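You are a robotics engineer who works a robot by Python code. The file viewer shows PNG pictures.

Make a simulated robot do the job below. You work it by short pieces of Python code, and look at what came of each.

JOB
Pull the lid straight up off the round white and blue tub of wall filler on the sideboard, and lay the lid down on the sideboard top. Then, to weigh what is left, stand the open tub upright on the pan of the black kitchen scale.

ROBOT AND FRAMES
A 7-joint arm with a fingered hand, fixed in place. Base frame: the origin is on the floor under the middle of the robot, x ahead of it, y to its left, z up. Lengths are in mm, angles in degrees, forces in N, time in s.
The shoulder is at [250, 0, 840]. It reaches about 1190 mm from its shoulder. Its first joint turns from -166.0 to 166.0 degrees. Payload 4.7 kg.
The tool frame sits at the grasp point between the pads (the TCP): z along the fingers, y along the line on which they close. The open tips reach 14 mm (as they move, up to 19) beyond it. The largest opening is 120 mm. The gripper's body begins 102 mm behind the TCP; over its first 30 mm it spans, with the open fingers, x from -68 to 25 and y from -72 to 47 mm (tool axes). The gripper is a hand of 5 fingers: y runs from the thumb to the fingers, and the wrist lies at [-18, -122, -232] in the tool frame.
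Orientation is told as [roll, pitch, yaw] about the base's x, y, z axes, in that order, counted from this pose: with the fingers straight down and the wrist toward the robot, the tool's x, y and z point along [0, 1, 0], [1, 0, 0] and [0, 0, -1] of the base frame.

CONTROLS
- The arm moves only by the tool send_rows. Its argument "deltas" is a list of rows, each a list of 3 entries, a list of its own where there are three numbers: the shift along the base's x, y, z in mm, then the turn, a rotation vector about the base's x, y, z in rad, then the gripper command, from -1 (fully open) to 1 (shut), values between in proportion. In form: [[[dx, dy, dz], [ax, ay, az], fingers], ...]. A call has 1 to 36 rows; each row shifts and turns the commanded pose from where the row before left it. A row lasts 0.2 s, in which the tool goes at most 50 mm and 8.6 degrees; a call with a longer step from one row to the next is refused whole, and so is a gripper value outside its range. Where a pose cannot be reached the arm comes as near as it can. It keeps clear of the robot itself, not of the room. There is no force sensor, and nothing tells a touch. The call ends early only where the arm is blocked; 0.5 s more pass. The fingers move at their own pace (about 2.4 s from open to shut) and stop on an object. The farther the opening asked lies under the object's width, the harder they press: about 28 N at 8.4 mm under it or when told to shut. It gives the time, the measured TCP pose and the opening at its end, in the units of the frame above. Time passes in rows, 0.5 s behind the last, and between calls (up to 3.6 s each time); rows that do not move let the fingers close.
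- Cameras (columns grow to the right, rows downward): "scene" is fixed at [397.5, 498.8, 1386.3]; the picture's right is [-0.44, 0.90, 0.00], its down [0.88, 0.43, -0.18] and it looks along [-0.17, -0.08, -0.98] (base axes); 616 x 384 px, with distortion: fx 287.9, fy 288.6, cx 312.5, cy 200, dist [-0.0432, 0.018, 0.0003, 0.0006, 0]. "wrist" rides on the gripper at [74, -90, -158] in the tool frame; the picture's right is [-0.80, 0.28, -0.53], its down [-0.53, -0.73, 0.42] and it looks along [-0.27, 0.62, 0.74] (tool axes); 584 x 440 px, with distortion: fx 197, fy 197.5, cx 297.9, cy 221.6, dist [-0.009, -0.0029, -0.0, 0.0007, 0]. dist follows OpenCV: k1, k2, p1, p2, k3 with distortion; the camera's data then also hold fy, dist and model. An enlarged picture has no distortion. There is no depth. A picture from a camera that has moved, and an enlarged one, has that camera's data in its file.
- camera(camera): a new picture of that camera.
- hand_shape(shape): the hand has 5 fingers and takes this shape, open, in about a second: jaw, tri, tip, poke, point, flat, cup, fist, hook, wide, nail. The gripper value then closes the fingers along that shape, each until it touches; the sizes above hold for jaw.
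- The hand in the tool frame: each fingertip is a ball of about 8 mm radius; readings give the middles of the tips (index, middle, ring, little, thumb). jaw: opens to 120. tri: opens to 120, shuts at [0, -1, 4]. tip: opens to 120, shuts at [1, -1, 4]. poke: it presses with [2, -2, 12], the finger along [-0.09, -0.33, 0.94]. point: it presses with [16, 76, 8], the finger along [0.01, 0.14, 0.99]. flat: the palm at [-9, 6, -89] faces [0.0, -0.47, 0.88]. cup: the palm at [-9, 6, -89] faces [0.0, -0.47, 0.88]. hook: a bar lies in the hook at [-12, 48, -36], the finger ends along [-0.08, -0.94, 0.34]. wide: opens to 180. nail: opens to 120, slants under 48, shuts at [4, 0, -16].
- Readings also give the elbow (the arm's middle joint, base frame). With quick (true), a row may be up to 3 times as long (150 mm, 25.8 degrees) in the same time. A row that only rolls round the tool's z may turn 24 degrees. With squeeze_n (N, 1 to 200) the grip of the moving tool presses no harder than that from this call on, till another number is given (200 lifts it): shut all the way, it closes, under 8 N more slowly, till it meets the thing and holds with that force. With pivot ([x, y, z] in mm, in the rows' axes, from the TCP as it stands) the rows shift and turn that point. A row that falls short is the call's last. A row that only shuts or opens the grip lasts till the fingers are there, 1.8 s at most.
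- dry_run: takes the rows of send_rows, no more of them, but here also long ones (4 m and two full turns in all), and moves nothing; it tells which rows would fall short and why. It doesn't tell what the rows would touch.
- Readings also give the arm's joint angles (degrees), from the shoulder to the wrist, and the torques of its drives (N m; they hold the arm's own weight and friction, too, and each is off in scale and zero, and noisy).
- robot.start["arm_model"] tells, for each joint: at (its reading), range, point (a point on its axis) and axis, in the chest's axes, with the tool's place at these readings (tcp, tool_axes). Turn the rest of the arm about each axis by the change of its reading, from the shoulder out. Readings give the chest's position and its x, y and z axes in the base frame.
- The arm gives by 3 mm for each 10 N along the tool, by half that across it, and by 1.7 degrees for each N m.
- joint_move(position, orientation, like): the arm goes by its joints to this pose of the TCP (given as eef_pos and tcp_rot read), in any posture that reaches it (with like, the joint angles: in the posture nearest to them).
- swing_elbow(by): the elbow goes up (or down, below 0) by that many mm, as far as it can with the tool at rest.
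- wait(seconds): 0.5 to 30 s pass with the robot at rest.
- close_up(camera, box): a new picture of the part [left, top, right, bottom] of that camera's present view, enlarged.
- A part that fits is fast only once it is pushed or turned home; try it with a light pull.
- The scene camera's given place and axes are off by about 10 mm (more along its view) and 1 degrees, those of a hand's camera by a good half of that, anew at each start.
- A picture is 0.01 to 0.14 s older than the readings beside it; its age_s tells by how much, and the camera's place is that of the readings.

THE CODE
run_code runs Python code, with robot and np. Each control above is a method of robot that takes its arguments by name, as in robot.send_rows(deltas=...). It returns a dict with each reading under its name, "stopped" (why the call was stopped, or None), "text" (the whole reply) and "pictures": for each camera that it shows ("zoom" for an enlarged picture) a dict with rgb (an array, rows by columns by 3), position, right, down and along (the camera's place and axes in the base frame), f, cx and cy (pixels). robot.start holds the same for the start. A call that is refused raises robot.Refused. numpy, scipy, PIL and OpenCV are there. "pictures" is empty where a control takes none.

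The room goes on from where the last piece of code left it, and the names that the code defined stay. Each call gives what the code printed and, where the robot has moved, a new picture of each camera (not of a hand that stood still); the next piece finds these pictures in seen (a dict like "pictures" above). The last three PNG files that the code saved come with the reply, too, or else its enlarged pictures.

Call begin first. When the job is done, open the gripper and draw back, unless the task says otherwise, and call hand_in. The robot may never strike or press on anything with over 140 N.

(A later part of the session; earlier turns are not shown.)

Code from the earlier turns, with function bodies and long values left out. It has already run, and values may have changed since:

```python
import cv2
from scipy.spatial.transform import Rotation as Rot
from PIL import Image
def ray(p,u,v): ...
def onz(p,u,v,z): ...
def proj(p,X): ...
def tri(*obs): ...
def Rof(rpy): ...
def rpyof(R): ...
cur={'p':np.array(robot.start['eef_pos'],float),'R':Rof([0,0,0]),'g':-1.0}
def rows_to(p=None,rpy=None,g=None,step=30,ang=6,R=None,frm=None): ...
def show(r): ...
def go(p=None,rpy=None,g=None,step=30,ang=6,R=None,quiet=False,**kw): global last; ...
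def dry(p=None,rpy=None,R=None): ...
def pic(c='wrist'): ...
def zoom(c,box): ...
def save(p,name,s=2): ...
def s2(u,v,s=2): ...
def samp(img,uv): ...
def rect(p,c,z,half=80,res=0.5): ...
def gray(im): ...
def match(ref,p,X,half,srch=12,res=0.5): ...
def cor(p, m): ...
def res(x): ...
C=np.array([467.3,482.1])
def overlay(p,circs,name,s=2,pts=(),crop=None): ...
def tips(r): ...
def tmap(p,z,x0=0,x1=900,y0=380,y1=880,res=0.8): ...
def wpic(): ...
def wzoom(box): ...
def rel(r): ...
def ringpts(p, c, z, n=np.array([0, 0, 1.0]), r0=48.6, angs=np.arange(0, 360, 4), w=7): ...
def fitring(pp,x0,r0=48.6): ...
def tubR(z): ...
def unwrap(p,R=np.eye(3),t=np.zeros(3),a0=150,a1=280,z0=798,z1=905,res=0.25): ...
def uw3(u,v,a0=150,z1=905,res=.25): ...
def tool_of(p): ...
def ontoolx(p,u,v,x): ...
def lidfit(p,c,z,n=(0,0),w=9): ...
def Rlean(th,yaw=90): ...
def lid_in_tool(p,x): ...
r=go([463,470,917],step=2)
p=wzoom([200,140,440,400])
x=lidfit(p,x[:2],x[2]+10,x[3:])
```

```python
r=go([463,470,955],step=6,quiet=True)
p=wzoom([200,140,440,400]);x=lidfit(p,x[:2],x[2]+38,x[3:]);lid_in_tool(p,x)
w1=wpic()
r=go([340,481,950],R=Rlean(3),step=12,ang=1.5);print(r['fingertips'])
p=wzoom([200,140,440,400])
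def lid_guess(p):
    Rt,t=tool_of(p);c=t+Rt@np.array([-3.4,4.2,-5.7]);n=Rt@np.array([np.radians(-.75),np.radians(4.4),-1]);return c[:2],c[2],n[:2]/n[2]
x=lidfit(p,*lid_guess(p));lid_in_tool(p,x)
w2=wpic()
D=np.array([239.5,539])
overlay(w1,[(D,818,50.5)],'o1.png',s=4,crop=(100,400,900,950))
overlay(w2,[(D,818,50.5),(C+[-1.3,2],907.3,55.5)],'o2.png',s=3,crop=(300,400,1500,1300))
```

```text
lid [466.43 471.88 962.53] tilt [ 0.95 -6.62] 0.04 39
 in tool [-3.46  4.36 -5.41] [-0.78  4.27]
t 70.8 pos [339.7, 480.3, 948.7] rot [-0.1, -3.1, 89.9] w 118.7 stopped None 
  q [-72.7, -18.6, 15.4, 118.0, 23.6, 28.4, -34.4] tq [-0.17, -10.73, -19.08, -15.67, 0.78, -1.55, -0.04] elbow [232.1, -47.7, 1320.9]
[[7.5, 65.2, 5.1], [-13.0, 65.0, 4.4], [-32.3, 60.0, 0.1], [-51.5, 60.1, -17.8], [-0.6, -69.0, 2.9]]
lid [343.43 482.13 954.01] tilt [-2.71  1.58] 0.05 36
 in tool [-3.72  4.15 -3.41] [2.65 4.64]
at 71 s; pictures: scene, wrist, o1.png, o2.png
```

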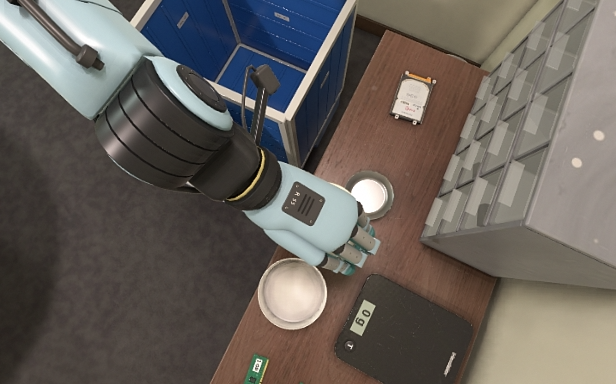

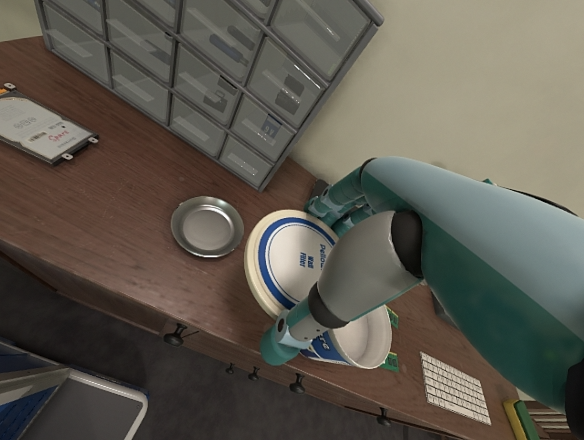

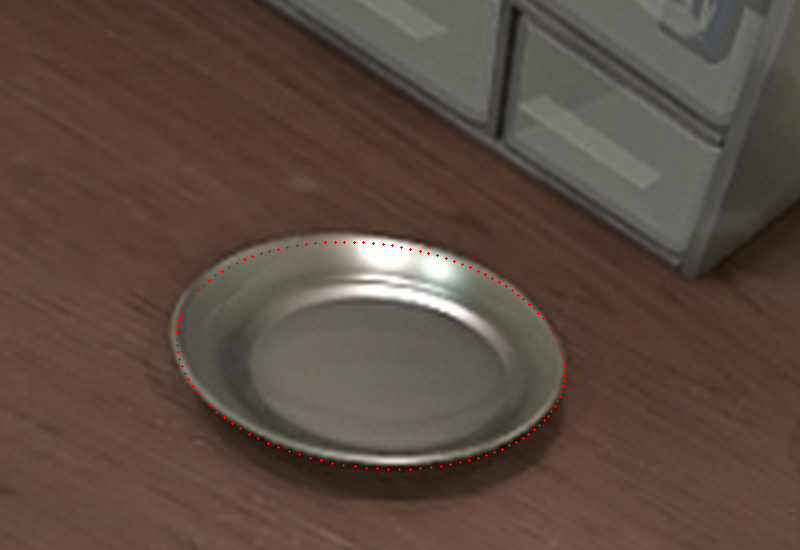

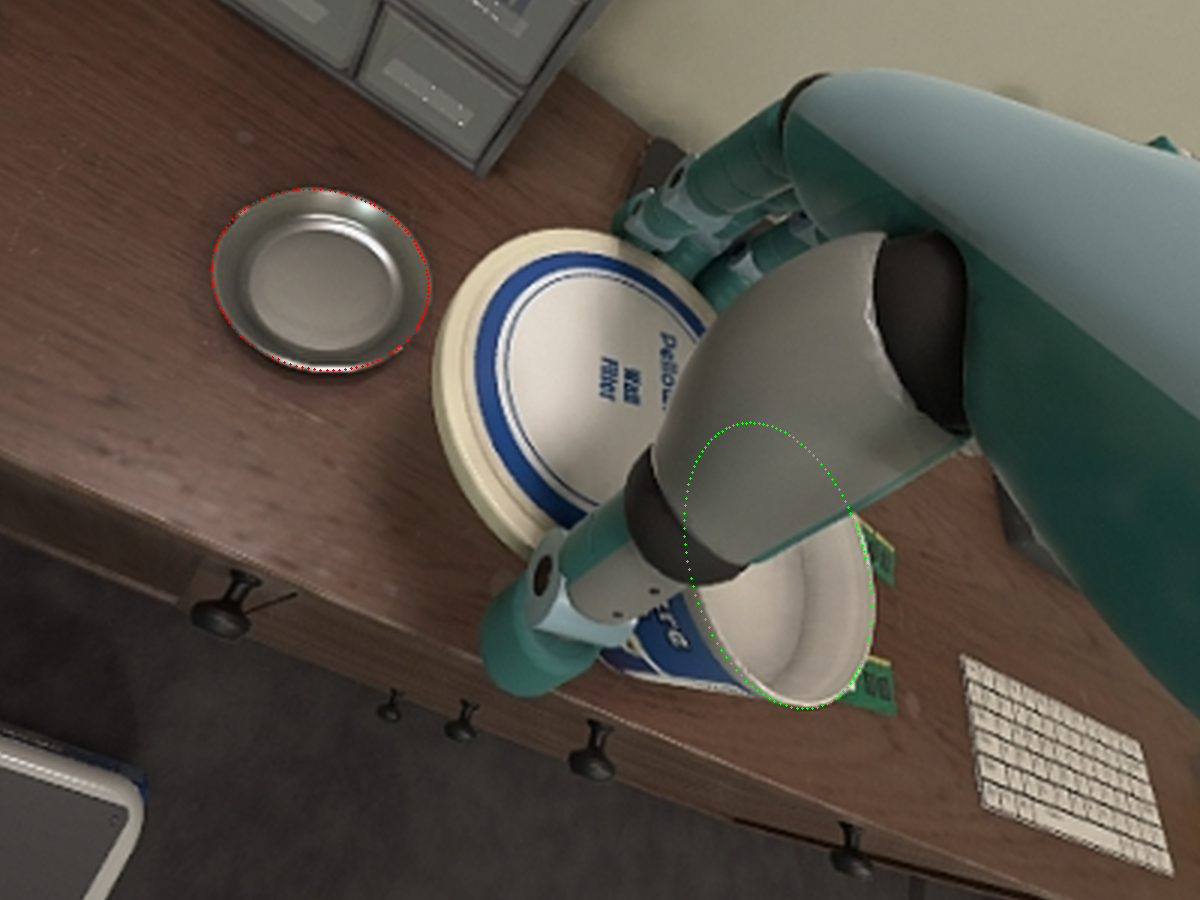

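```python
dry([339,483,815],R=Rlean(0.5))
r=go([339,482.5,880],R=Rlean(1),step=10,ang=1.5)
p=wzoom([200,140,440,400]);x=lidfit(p,*lid_guess(p));lid_in_tool(p,x)
if abs(x[0]-343)<4 and abs(x[1]-485)<5:
    r=go([339.5,482.5,822],R=Rlean(0.5),step=8,ang=1.5);print(tips(r))
    p=wzoom([200,140,440,400]);x=lidfit(p,*lid_guess(p));lid_in_tool(p,x)
```

```text
every row is in reach
fingertips at the last pose, as now bent (base frame): [[333.0, 548.0, 810.0], [353.0, 547.0, 810.0], [372.0, 542.0, 815.0], [391.0, 542.0, 833.0], [340.0, 413.0, 812.0]]
t 73.0 pos [341.4, 482.5, 879.1] rot [-0.3, -0.9, 89.9] w 112.4 stopped None 
  q [-73.2, -16.7, 20.4, 119.9, 27.8, 21.8, -39.6] tq [-0.98, -11.58, -20.47, -14.93, 0.41, -1.33, -0.17] elbow [249.2, -11.3, 1313.7]
lid [345.66 486.28 883.51] tilt [0.84 3.56] 0.05 36
 in tool [-3.55  4.82 -3.86] [-1.25  4.52]
t 75.2 pos [340.8, 481.8, 821.2] rot [0.1, -0.7, 90.0] w 116.5 stopped None 
  q [-73.0, -17.4, 29.1, 119.2, 39.7, 16.3, -52.0] tq [-0.81, -12.91, -20.63, -14.26, 0.56, -1.05, -0.16] elbow [255.1, 18.8, 1301.8]
[[333.89 547.15 817.61]
 [353.79 546.85 817.57]
 [373.1  541.8  821.78]
 [392.33 541.68 839.64]
 [341.5  413.03 818.16]]
lid [343.91 485.94 826.06] tilt [2.34 2.88] 0.04 38
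 in tool [-3.43  4.94 -3.36] [-2.27  3.54]
at 75 s; pictures: scene, wrist, 094_zoom.png, 096_zoom.png
```

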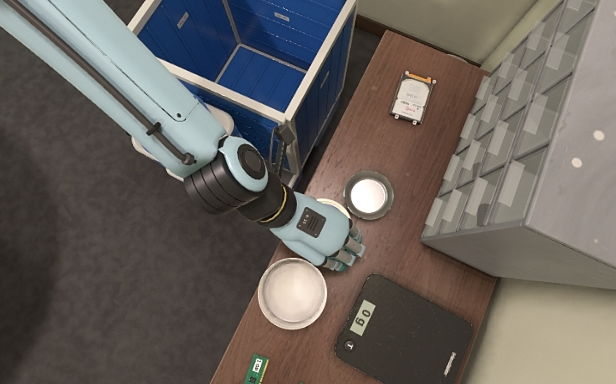

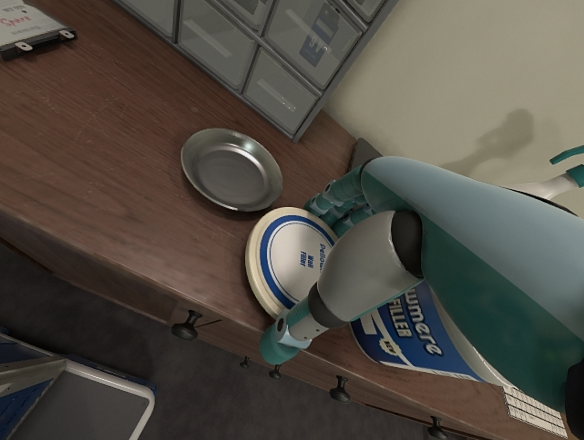

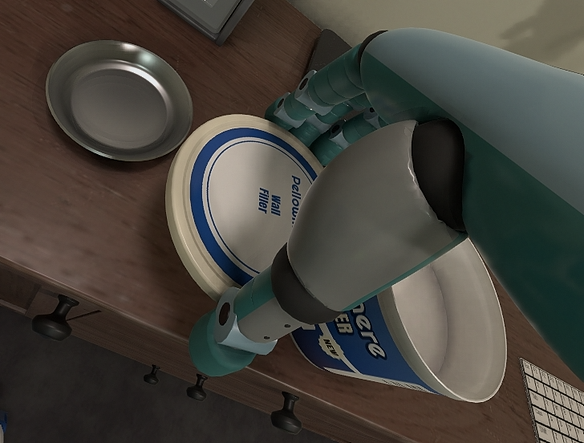

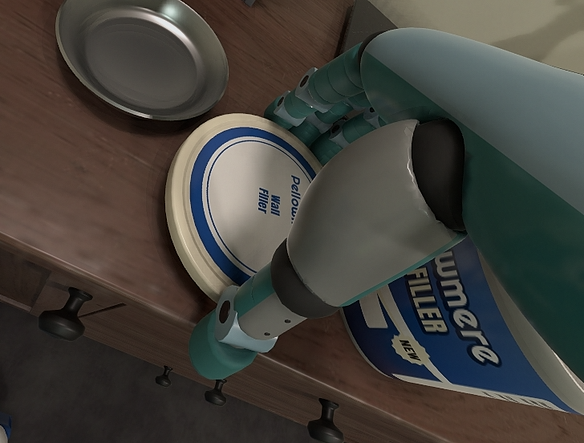

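```python
r=go([339.5,482.5,813],R=Rlean(1),step=2,ang=1.5);print(tips(r))
p=wzoom([200,140,440,400]);x=lidfit(p,*lid_guess(p));lid_in_tool(p,x)
```

```text
t 77.0 pos [341.5, 481.4, 813.8] rot [0.1, -1.0, 89.9] w 114.4 stopped None 
  q [-72.9, -18.4, 31.7, 118.4, 42.7, 15.6, -55.1] tq [-0.34, -12.01, -19.92, -12.99, 0.51, -0.83, -0.19] elbow [256.3, 18.5, 1300.9]
[[334.71 546.78 810.55]
 [354.61 546.44 810.51]
 [373.9  541.34 814.69]
 [393.14 541.09 832.56]
 [342.08 412.65 810.4 ]]
lid [344.44 484.35 816.8 ] tilt [1.89 2.5 ] 0.05 39
 in tool [-3.46  4.59 -3.98] [-1.83  3.53]
at 77 s; pictures: scene, wrist, 099_zoom.png
```

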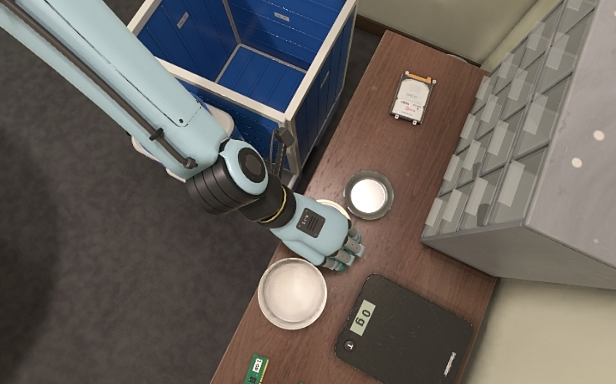

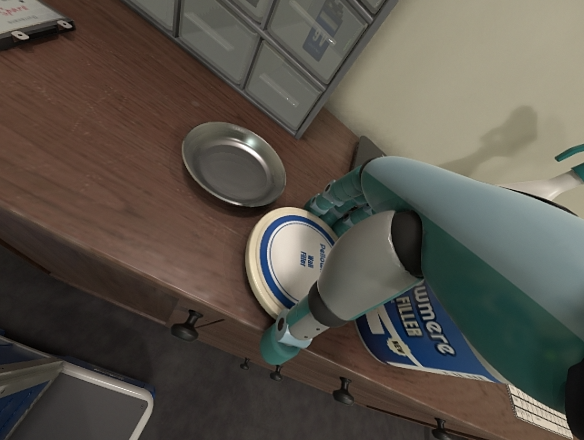

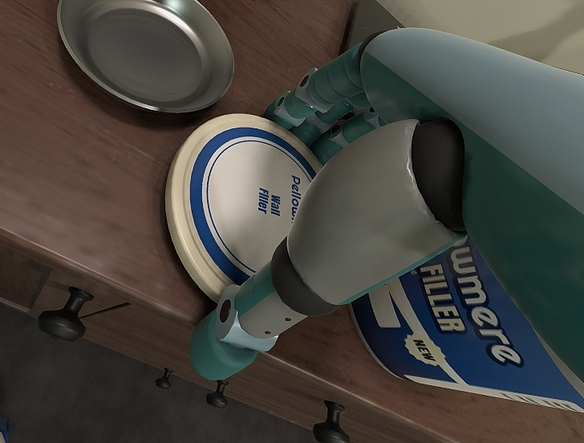

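```python
r=robot.send_rows(deltas=[[[0,0,0],[0,0,0],g] for g in (-0.28,-0.32,-0.36,-0.4,-0.45,-0.5)]);cur['g']=-0.5;show(r);print(tips(r))
p=wzoom([200,140,440,400]);x=lidfit(p,x[:2],811,(0,0))
```

```text
t 81.5 pos [341.5, 480.7, 812.2] rot [0.1, -0.9, 89.9] w 132.5 stopped None 
  q [-72.9, -18.2, 31.5, 118.4, 42.4, 15.6, -54.9] tq [-0.85, -12.74, -21.56, -13.97, 0.58, -0.96, -0.15] elbow [254.6, 18.1, 1300.4]
[[333.72 552.56 809.94]
 [356.03 556.36 813.96]
 [374.54 556.97 817.44]
 [393.88 554.27 840.77]
 [341.37 404.27 813.3 ]]
lid [343.43 484.95 807.91] tilt [0.48 0.08] 0.05 46
at 81 s; pictures: scene, wrist, 102_zoom.png
```

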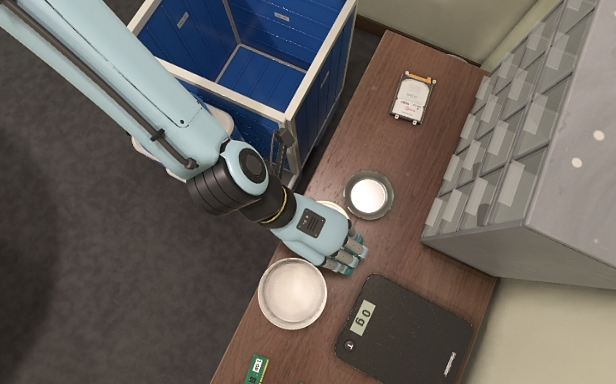

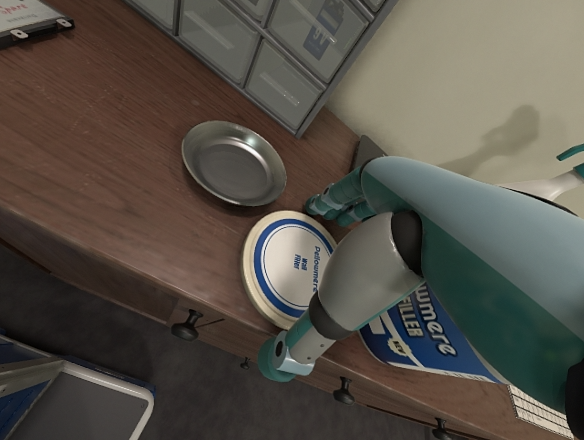

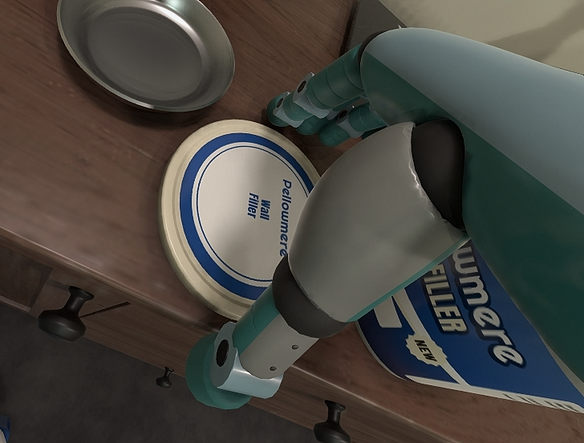

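```python
r=go([337,482.5,840],step=6,quiet=True)
r=go([335,482.5,965],step=20,g=-0.6,quiet=True)
r=go([450,470,975],rpy=[0,0,60],step=20)
w3=wpic();C2=C+[-1.3,2]
z3=wzoom([170,190,370,370])
overlay(z3,[(C2,907.3,55.5),(C2,801,48.5)],'o1.png',s=2)
Image.fromarray(tmap(w3,818.5,300,700,560,880,0.4)).save('m.png')
```

```text
t 86.9 pos [448.4, 468.3, 975.8] rot [0.2, 0.2, 60.4] w 145.4 stopped None 
  q [-66.3, -15.7, 13.1, 113.2, -6.3, 32.7, 10.2] tq [-0.34, -12.69, -19.65, -15.75, -0.05, -1.8, -0.16] elbow [237.0, -29.1, 1323.8]
at 87 s; pictures: scene, wrist, o1.png, m.png
```

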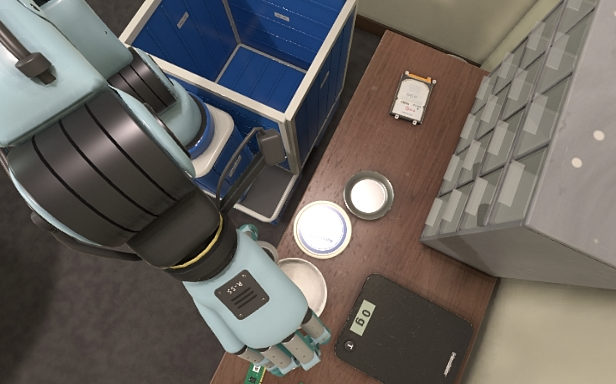

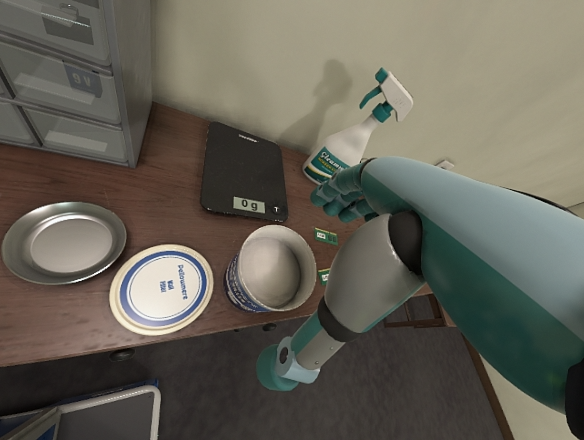

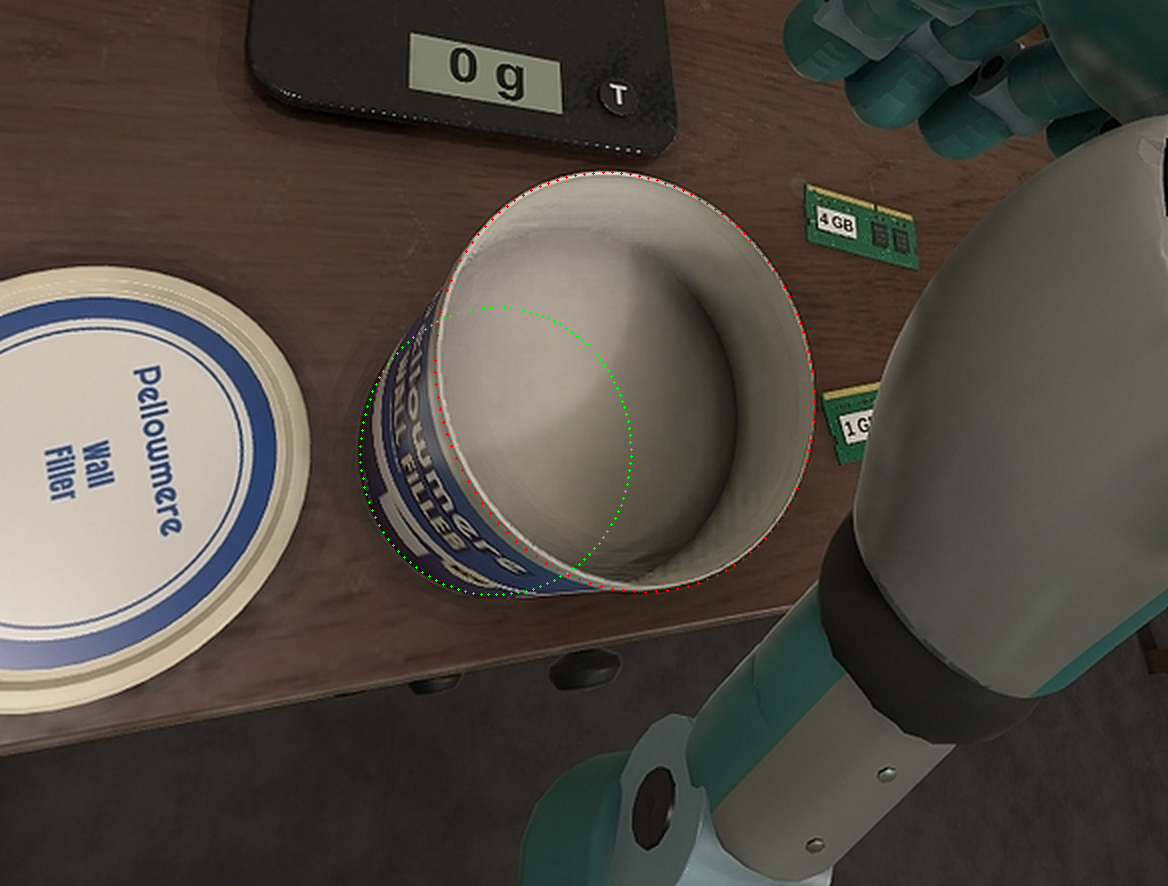

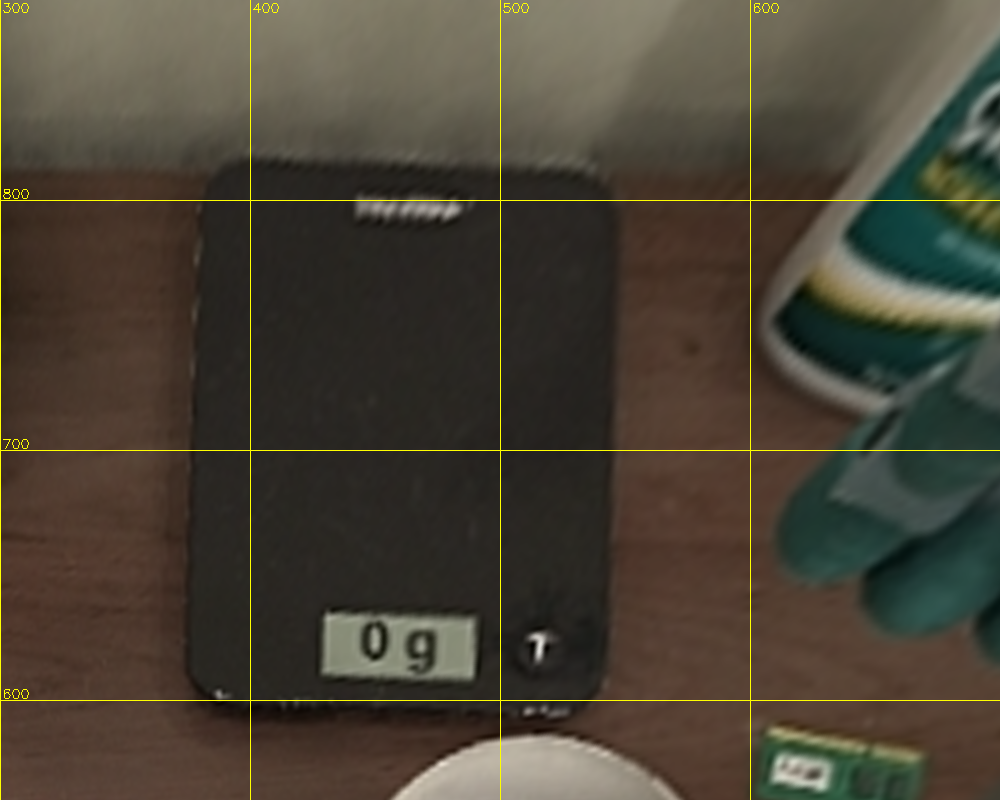

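```python
C2=np.array([466.5,484.3])
RT=[0,-4,60]
dry([457.5,720,912],RT)
go([461.8,484.1,940],RT,step=15,quiet=True)
r=go([461.8,484.5,894],RT,step=8)
T=tips(r);print(np.linalg.norm(T[:,:2]-C2,axis=1),T[:,2])
p=wzoom([180,140,440,400])
overlay(p,[(C2,907.3,54.8),(C2,801,48.5)],'o1.png',s=2,pts=[(X,8) for X in T])
```

```text
every row is in reach
fingertips at the last pose, as now bent (base frame): [[492.0, 791.0, 922.0], [509.0, 782.0, 921.0], [527.0, 772.0, 925.0], [541.0, 759.0, 948.0], [418.0, 649.0, 911.0]]
t 89.7 pos [461.8, 484.3, 894.5] rot [-0.3, -4.0, 60.2] w 145.4 stopped None 
  q [-66.1, -14.7, 19.7, 117.6, -14.1, 17.2, 17.8] tq [-0.12, -13.55, -20.3, -14.97, -0.04, -1.75, -0.13] elbow [249.7, 3.7, 1313.4]
[77.86 77.86 83.32 87.94 83.36] [904.23 902.55 907.5  929.67 893.45]
at 90 s; pictures: scene, wrist, o1.png
```

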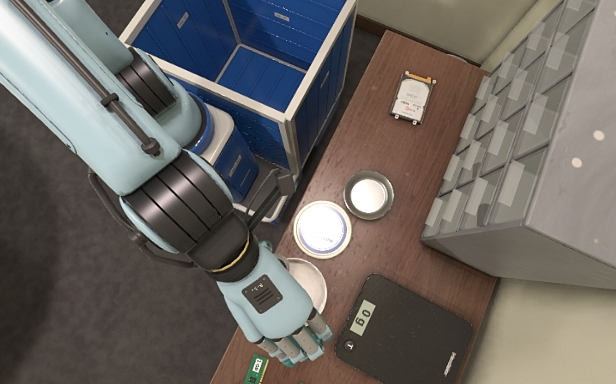

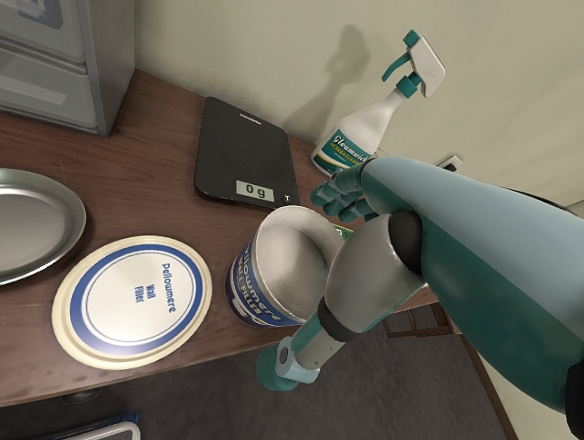

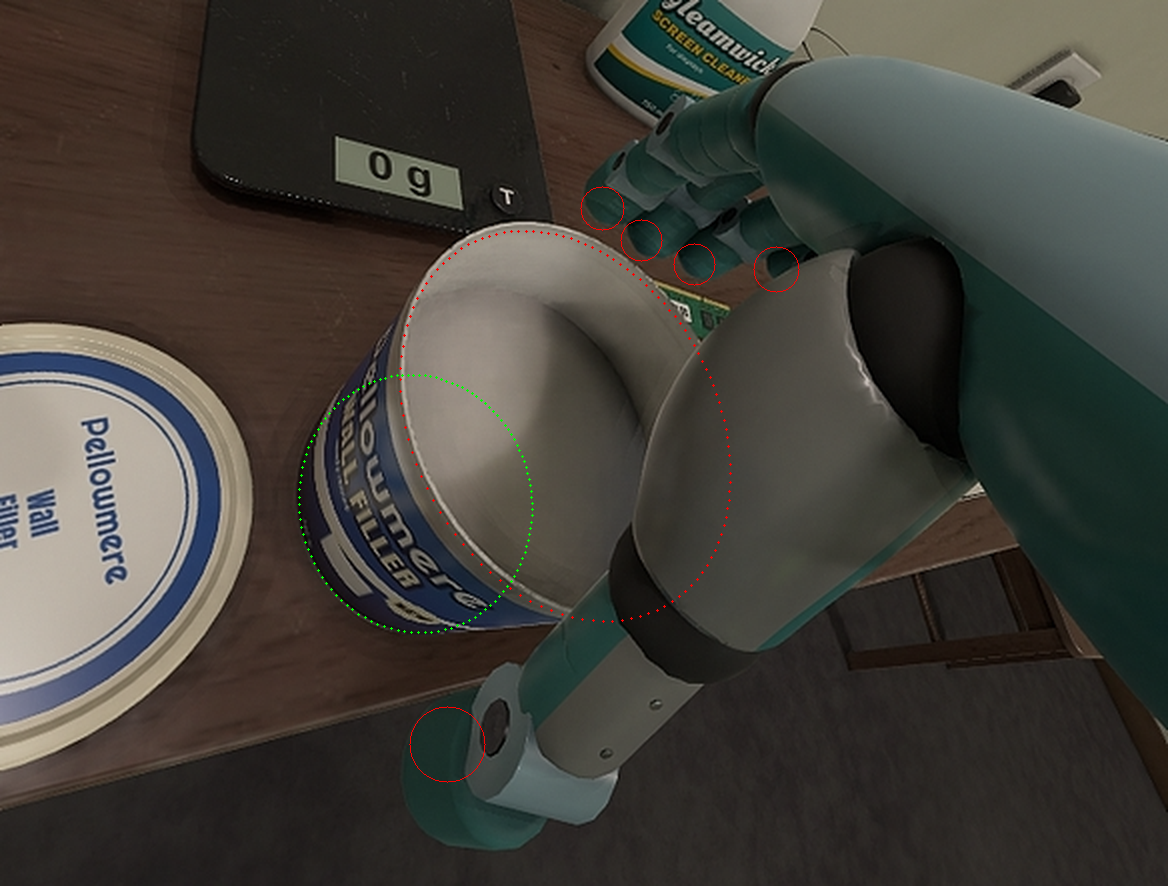

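```python
go([462.2,485.2,894],RT,g=-0.4,quiet=True)
r=go(g=1,squeeze_n=20)
r=robot.wait(seconds=1);show(r);print(r['fingertips'])
T=tips(r);print(np.linalg.norm(T[:,:2]-C2,axis=1),T[:,2])
pG=wzoom([180,140,440,400])
overlay(pG,[(C2,907.3,54.8),(C2,801,48.5)],'o1.png',s=2,pts=[(X,8) for X in T])
```

```text
t 92.7 pos [462.7, 483.2, 894.7] rot [-0.3, -3.7, 60.1] w 106.7 stopped None 
  q [-66.0, -14.6, 19.6, 117.5, -13.9, 17.4, 17.6] tq [-0.68, -12.56, -20.47, -16.04, -0.1, -2.01, -0.22] elbow [249.4, -0.2, 1314.6]
t 93.7 pos [462.8, 483.5, 894.3] rot [-0.3, -3.7, 60.1] w 104.1 stopped None 
  q [-66.0, -14.5, 19.6, 117.4, -14.0, 17.5, 17.6] tq [-0.26, -13.49, -20.51, -15.54, 0.03, -1.91, -0.1] elbow [252.1, 2.5, 1317.6]
[[7.5, 59.4, 4.7], [-13.8, 59.0, 4.2], [-33.7, 54.0, 0.2], [-51.1, 55.0, -16.9], [0.5, -61.3, 4.4]]
[57.96 57.67 59.93 70.35 63.51] [893.4  893.99 897.76 914.98 885.95]
at 94 s; pictures: scene, wrist, o1.png
```

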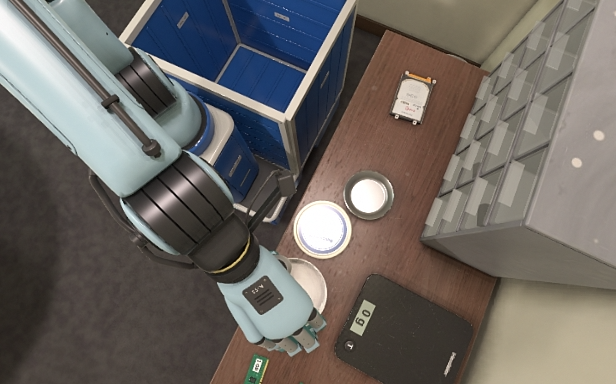

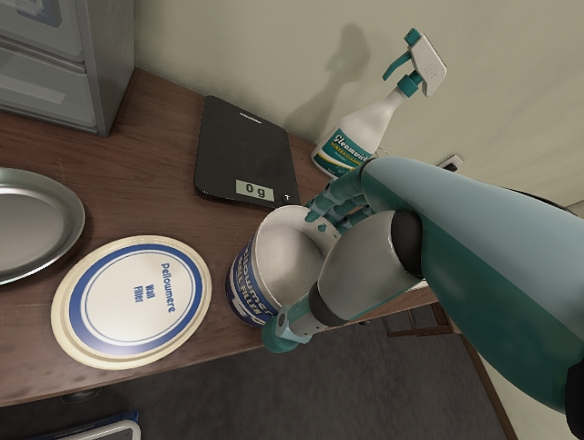

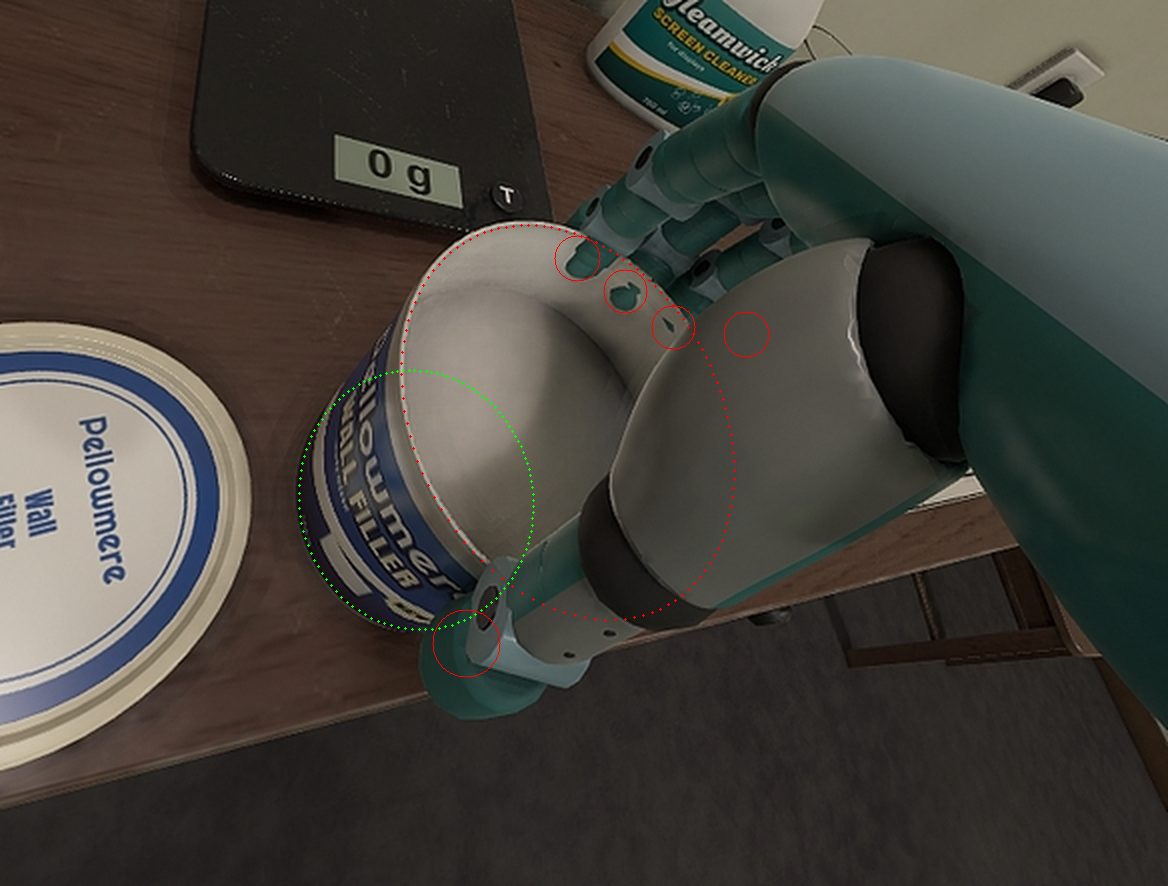

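```python
r=go([462.2,485.2,905],RT,step=2)
r=robot.wait(seconds=1);show(r);print(r['fingertips'])
pH=wzoom([180,140,440,400])
overlay(pH,[(C2,917.3,54.8),(C2,811,48.5)],'o1.png',s=2)
```

```text
t 95.4 pos [462.7, 483.8, 905.4] rot [-0.3, -3.9, 60.2] w 104.5 stopped None 
  q [-65.9, -14.9, 18.8, 117.1, -12.7, 18.6, 16.3] tq [0.33, -16.13, -25.48, -19.49, 0.07, -2.98, -0.09] elbow [246.4, -0.6, 1317.9]
t 96.4 pos [462.9, 484.2, 905.0] rot [-0.3, -3.9, 60.0] w 104.3 stopped None 
  q [-65.9, -14.8, 18.8, 117.0, -12.7, 18.6, 16.3] tq [0.06, -17.79, -25.42, -19.57, 0.03, -2.74, -0.09] elbow [251.4, -3.7, 1315.3]
[[7.1, 57.6, 4.5], [-13.5, 57.7, 5.2], [-31.5, 54.3, 0.0], [-51.1, 55.0, -16.9], [-0.2, -62.3, 3.6]]
at 96 s; pictures: scene, wrist, o1.png
```

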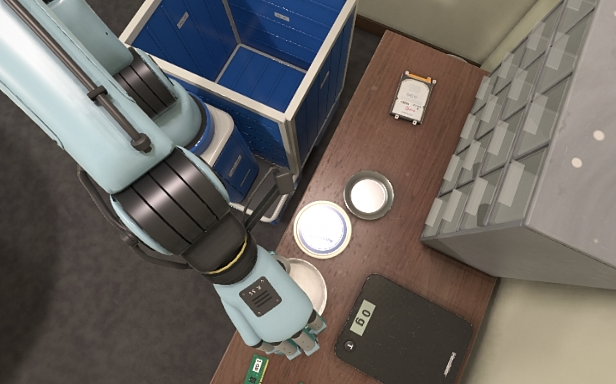

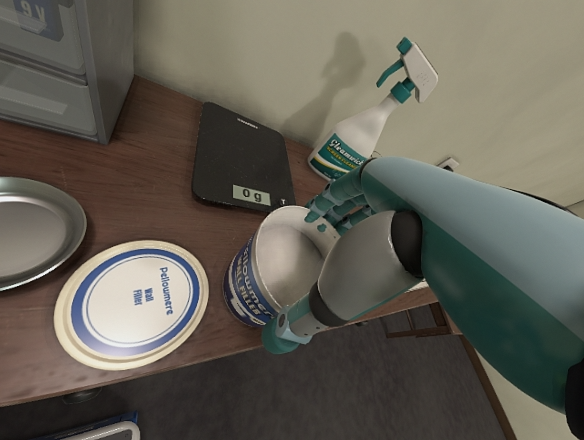

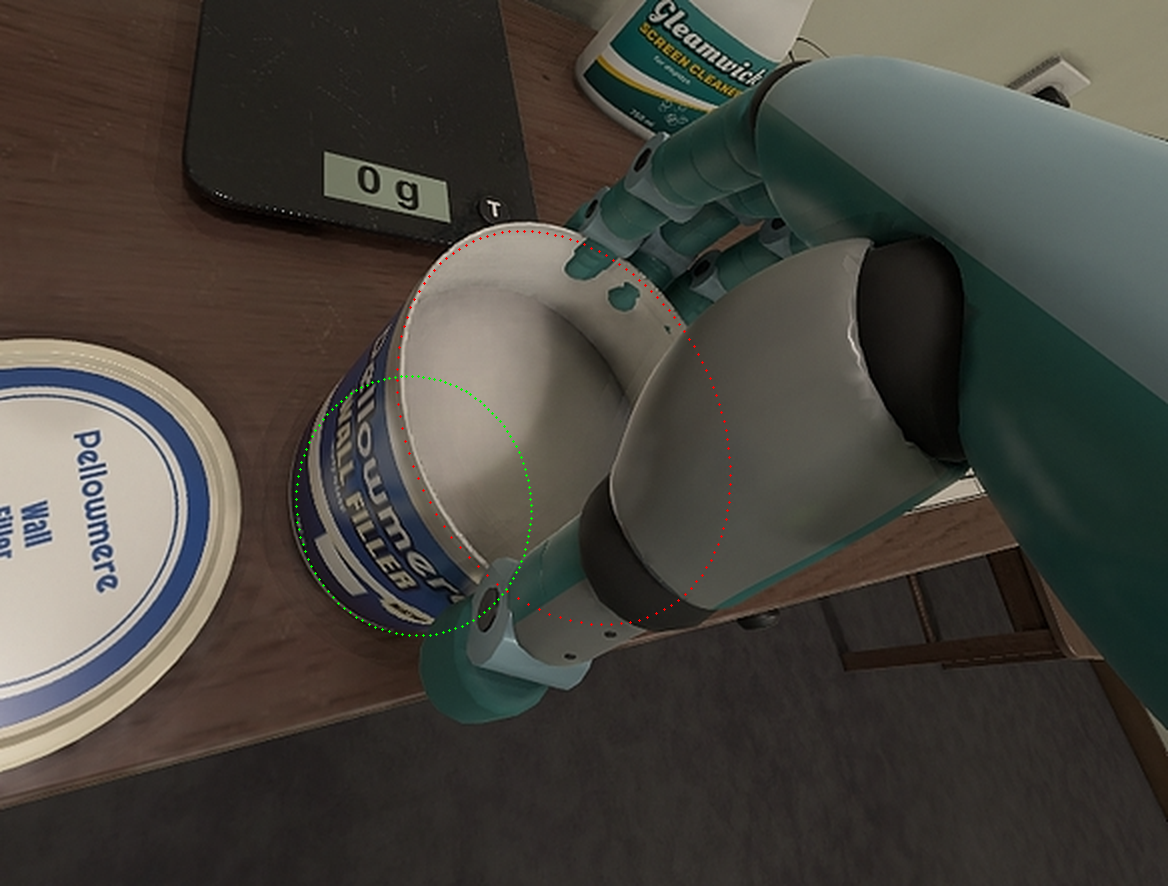

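```python
r=go([462.2,500,932],RT,step=5)
pI=wzoom([180,140,440,400])
def diffshift(a,b,box=(320,340,470,630)):
    l,t,r_,b_=[v//2 for v in box]
    T=gray(a['rgb'])[t:b_,l:r_];I=gray(b['rgb'])[t-20:b_+20,l-20:r_+20]
    m=cv2.matchTemplate(I,T,cv2.TM_CCOEFF_NORMED);_,sc,_,(j,i)=cv2.minMaxLoc(m);return j-20,i-20,round(sc,2)
d=diffshift(pH,pI);print(d)
if abs(d[0])<3 and abs(d[1])<3:
    r=go([457.5,721,930],RT,step=12);print(r['fingertips'])
    pJ=wzoom([180,140,440,400]);print(diffshift(pH,pJ))
    overlay(pJ,[((462,720),943,54.8),((462,720),836.5,48.5)],'o1.png',s=2)
```

```text
t 98.4 pos [463.7, 500.3, 930.8] rot [-0.4, -3.9, 60.2] w 104.8 stopped None 
  q [-66.9, -13.6, 17.3, 113.9, -12.4, 22.2, 16.4] tq [-0.36, -18.26, -26.2, -20.58, 0.09, -2.77, -0.12] elbow [248.3, -0.7, 1316.5]
(0, 1, 0.98)
t 102.8 pos [460.0, 718.0, 929.6] rot [0.0, -4.0, 60.0] w 106.4 stopped None 
  q [-75.1, 11.0, 15.3, 86.0, -20.4, 29.1, 29.4] tq [-0.65, -35.32, -32.52, -20.49, -0.43, -2.63, 0.01] elbow [300.5, 187.0, 1278.3]
[[8.3, 57.6, 5.3], [-13.0, 58.4, 5.8], [-31.9, 53.3, 0.2], [-51.1, 55.0, -16.9], [0.2, -62.9, 4.1]]
(-1, 2, 0.95)
at 103 s; pictures: scene, wrist, o1.png
```

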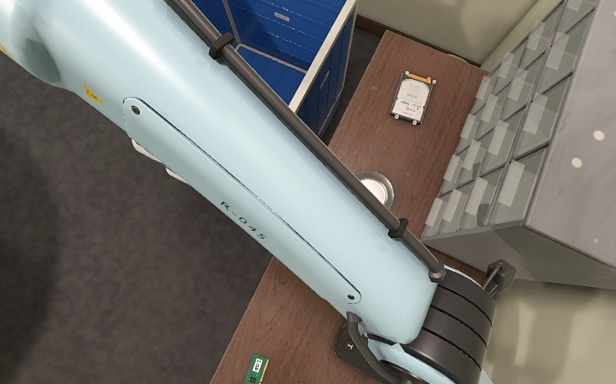

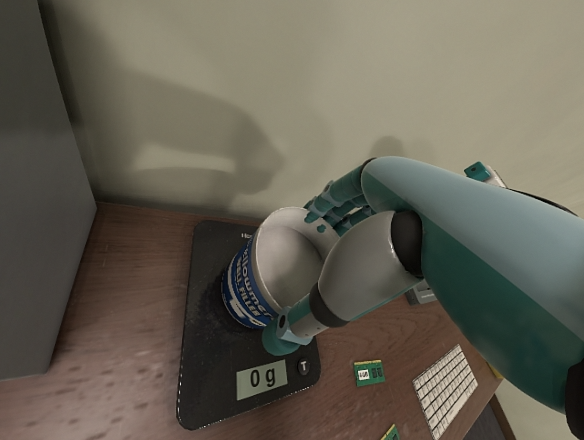

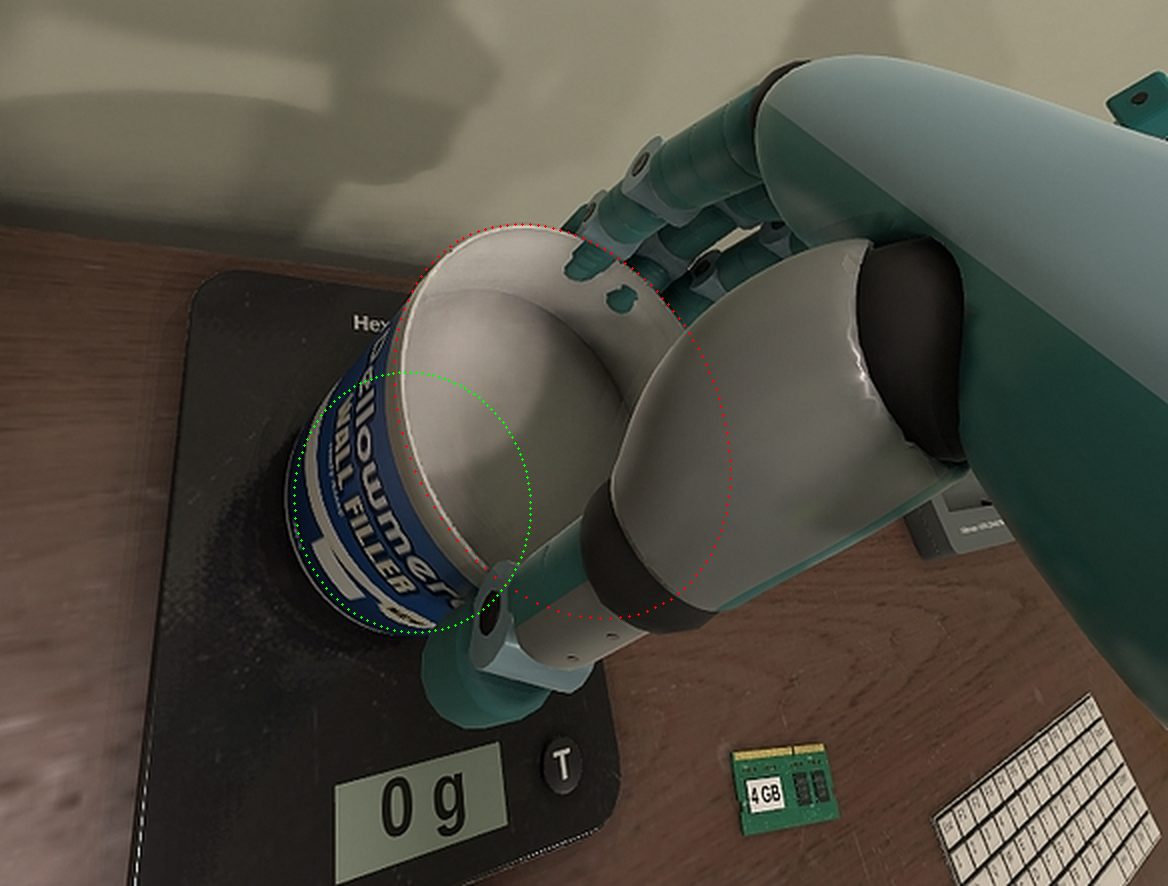

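```python
ims=[]
for z in (917,914,912):
    r=go([457,722,z],RT,step=2 if z>915 else 1)
    ims.append(wzoom([200,330,340,435])['rgb'])
Image.fromarray(np.hstack(ims)).save('d.png')
```

```text
t 104.6 pos [459.1, 720.1, 917.3] rot [0.0, -4.1, 60.0] w 105.0 stopped None 
  q [-75.3, 11.2, 16.2, 86.4, -21.7, 27.7, 31.0] tq [-0.62, -36.16, -32.65, -20.1, -0.46, -2.64, 0.01] elbow [300.5, 192.1, 1276.7]
t 105.4 pos [458.4, 720.7, 913.5] rot [0.1, -4.0, 60.0] w 105.1 stopped None 
  q [-75.3, 11.3, 16.3, 86.4, -21.6, 27.5, 31.0] tq [-0.3, -34.89, -31.71, -19.27, -0.24, -2.39, -0.1] elbow [298.4, 190.4, 1275.5]
t 106.1 pos [457.5, 719.9, 912.4] rot [-0.1, -4.1, 60.0] w 105.0 stopped None 
  q [-75.4, 11.2, 16.5, 86.5, -22.2, 27.4, 31.5] tq [1.0, -31.61, -29.84, -17.69, -0.22, -1.85, -0.13] elbow [303.2, 193.3, 1273.9]
at 106 s; pictures: scene, wrist, d.png
```

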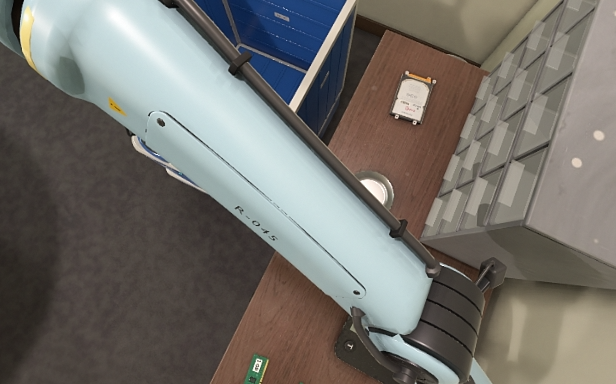

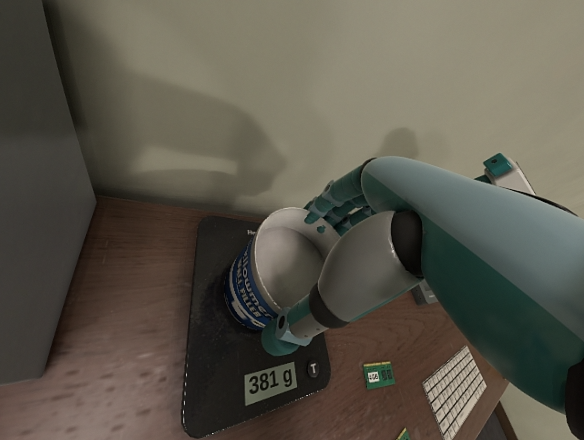

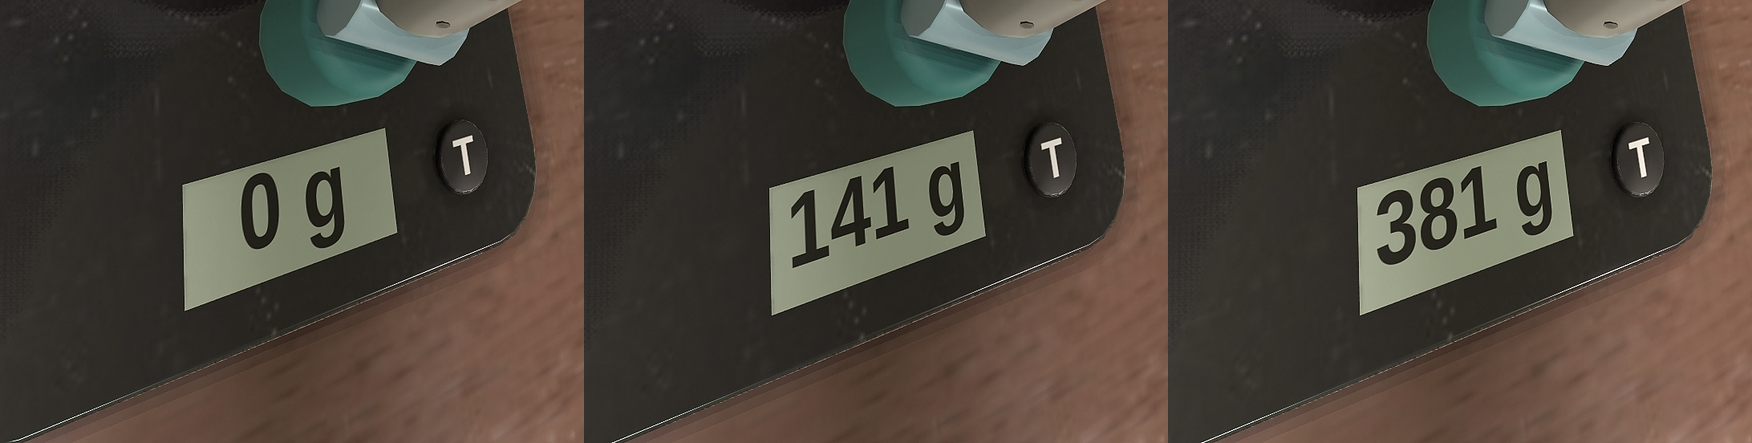

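```python
r=go([457,722,910],RT,step=1)
ims=[wzoom([200,330,340,435])['rgb']]
r=robot.send_rows(deltas=[[[0,0,0],[0,0,0],g] for g in (-0.15,-0.2,-0.27,-0.35,-0.45,-0.6)]);cur['g']=-0.6;show(r);print(tips(r))
ims.append(wzoom([200,330,340,435])['rgb'])
Image.fromarray(np.hstack(ims)).save('d.png')
p=wzoom([180,140,440,400])
overlay(p,[((462,720),925,54.8),((462,720),818.5,48.5)],'o1.png',s=2)
```

```text
t 106.6 pos [458.0, 719.9, 912.0] rot [-0.1, -4.1, 60.0] w 104.9 stopped None 
  q [-75.3, 11.3, 16.5, 86.4, -22.1, 27.5, 31.4] tq [0.09, -29.67, -27.79, -16.03, -0.35, -1.76, -0.12] elbow [296.1, 193.5, 1276.4]
t 110.1 pos [458.0, 722.0, 909.8] rot [0.1, -4.1, 60.0] w 144.6 stopped None 
  q [-75.3, 11.3, 16.7, 86.6, -22.2, 26.9, 31.6] tq [-0.46, -29.28, -27.08, -15.93, -0.23, -1.54, -0.21] elbow [301.7, 196.8, 1272.8]
[[491.45 794.73 918.13]
 [510.05 784.35 917.92]
 [527.34 774.68 922.51]
 [539.52 762.89 946.55]
 [417.43 651.92 909.41]]
at 110 s; pictures: scene, wrist, d.png, o1.png
```

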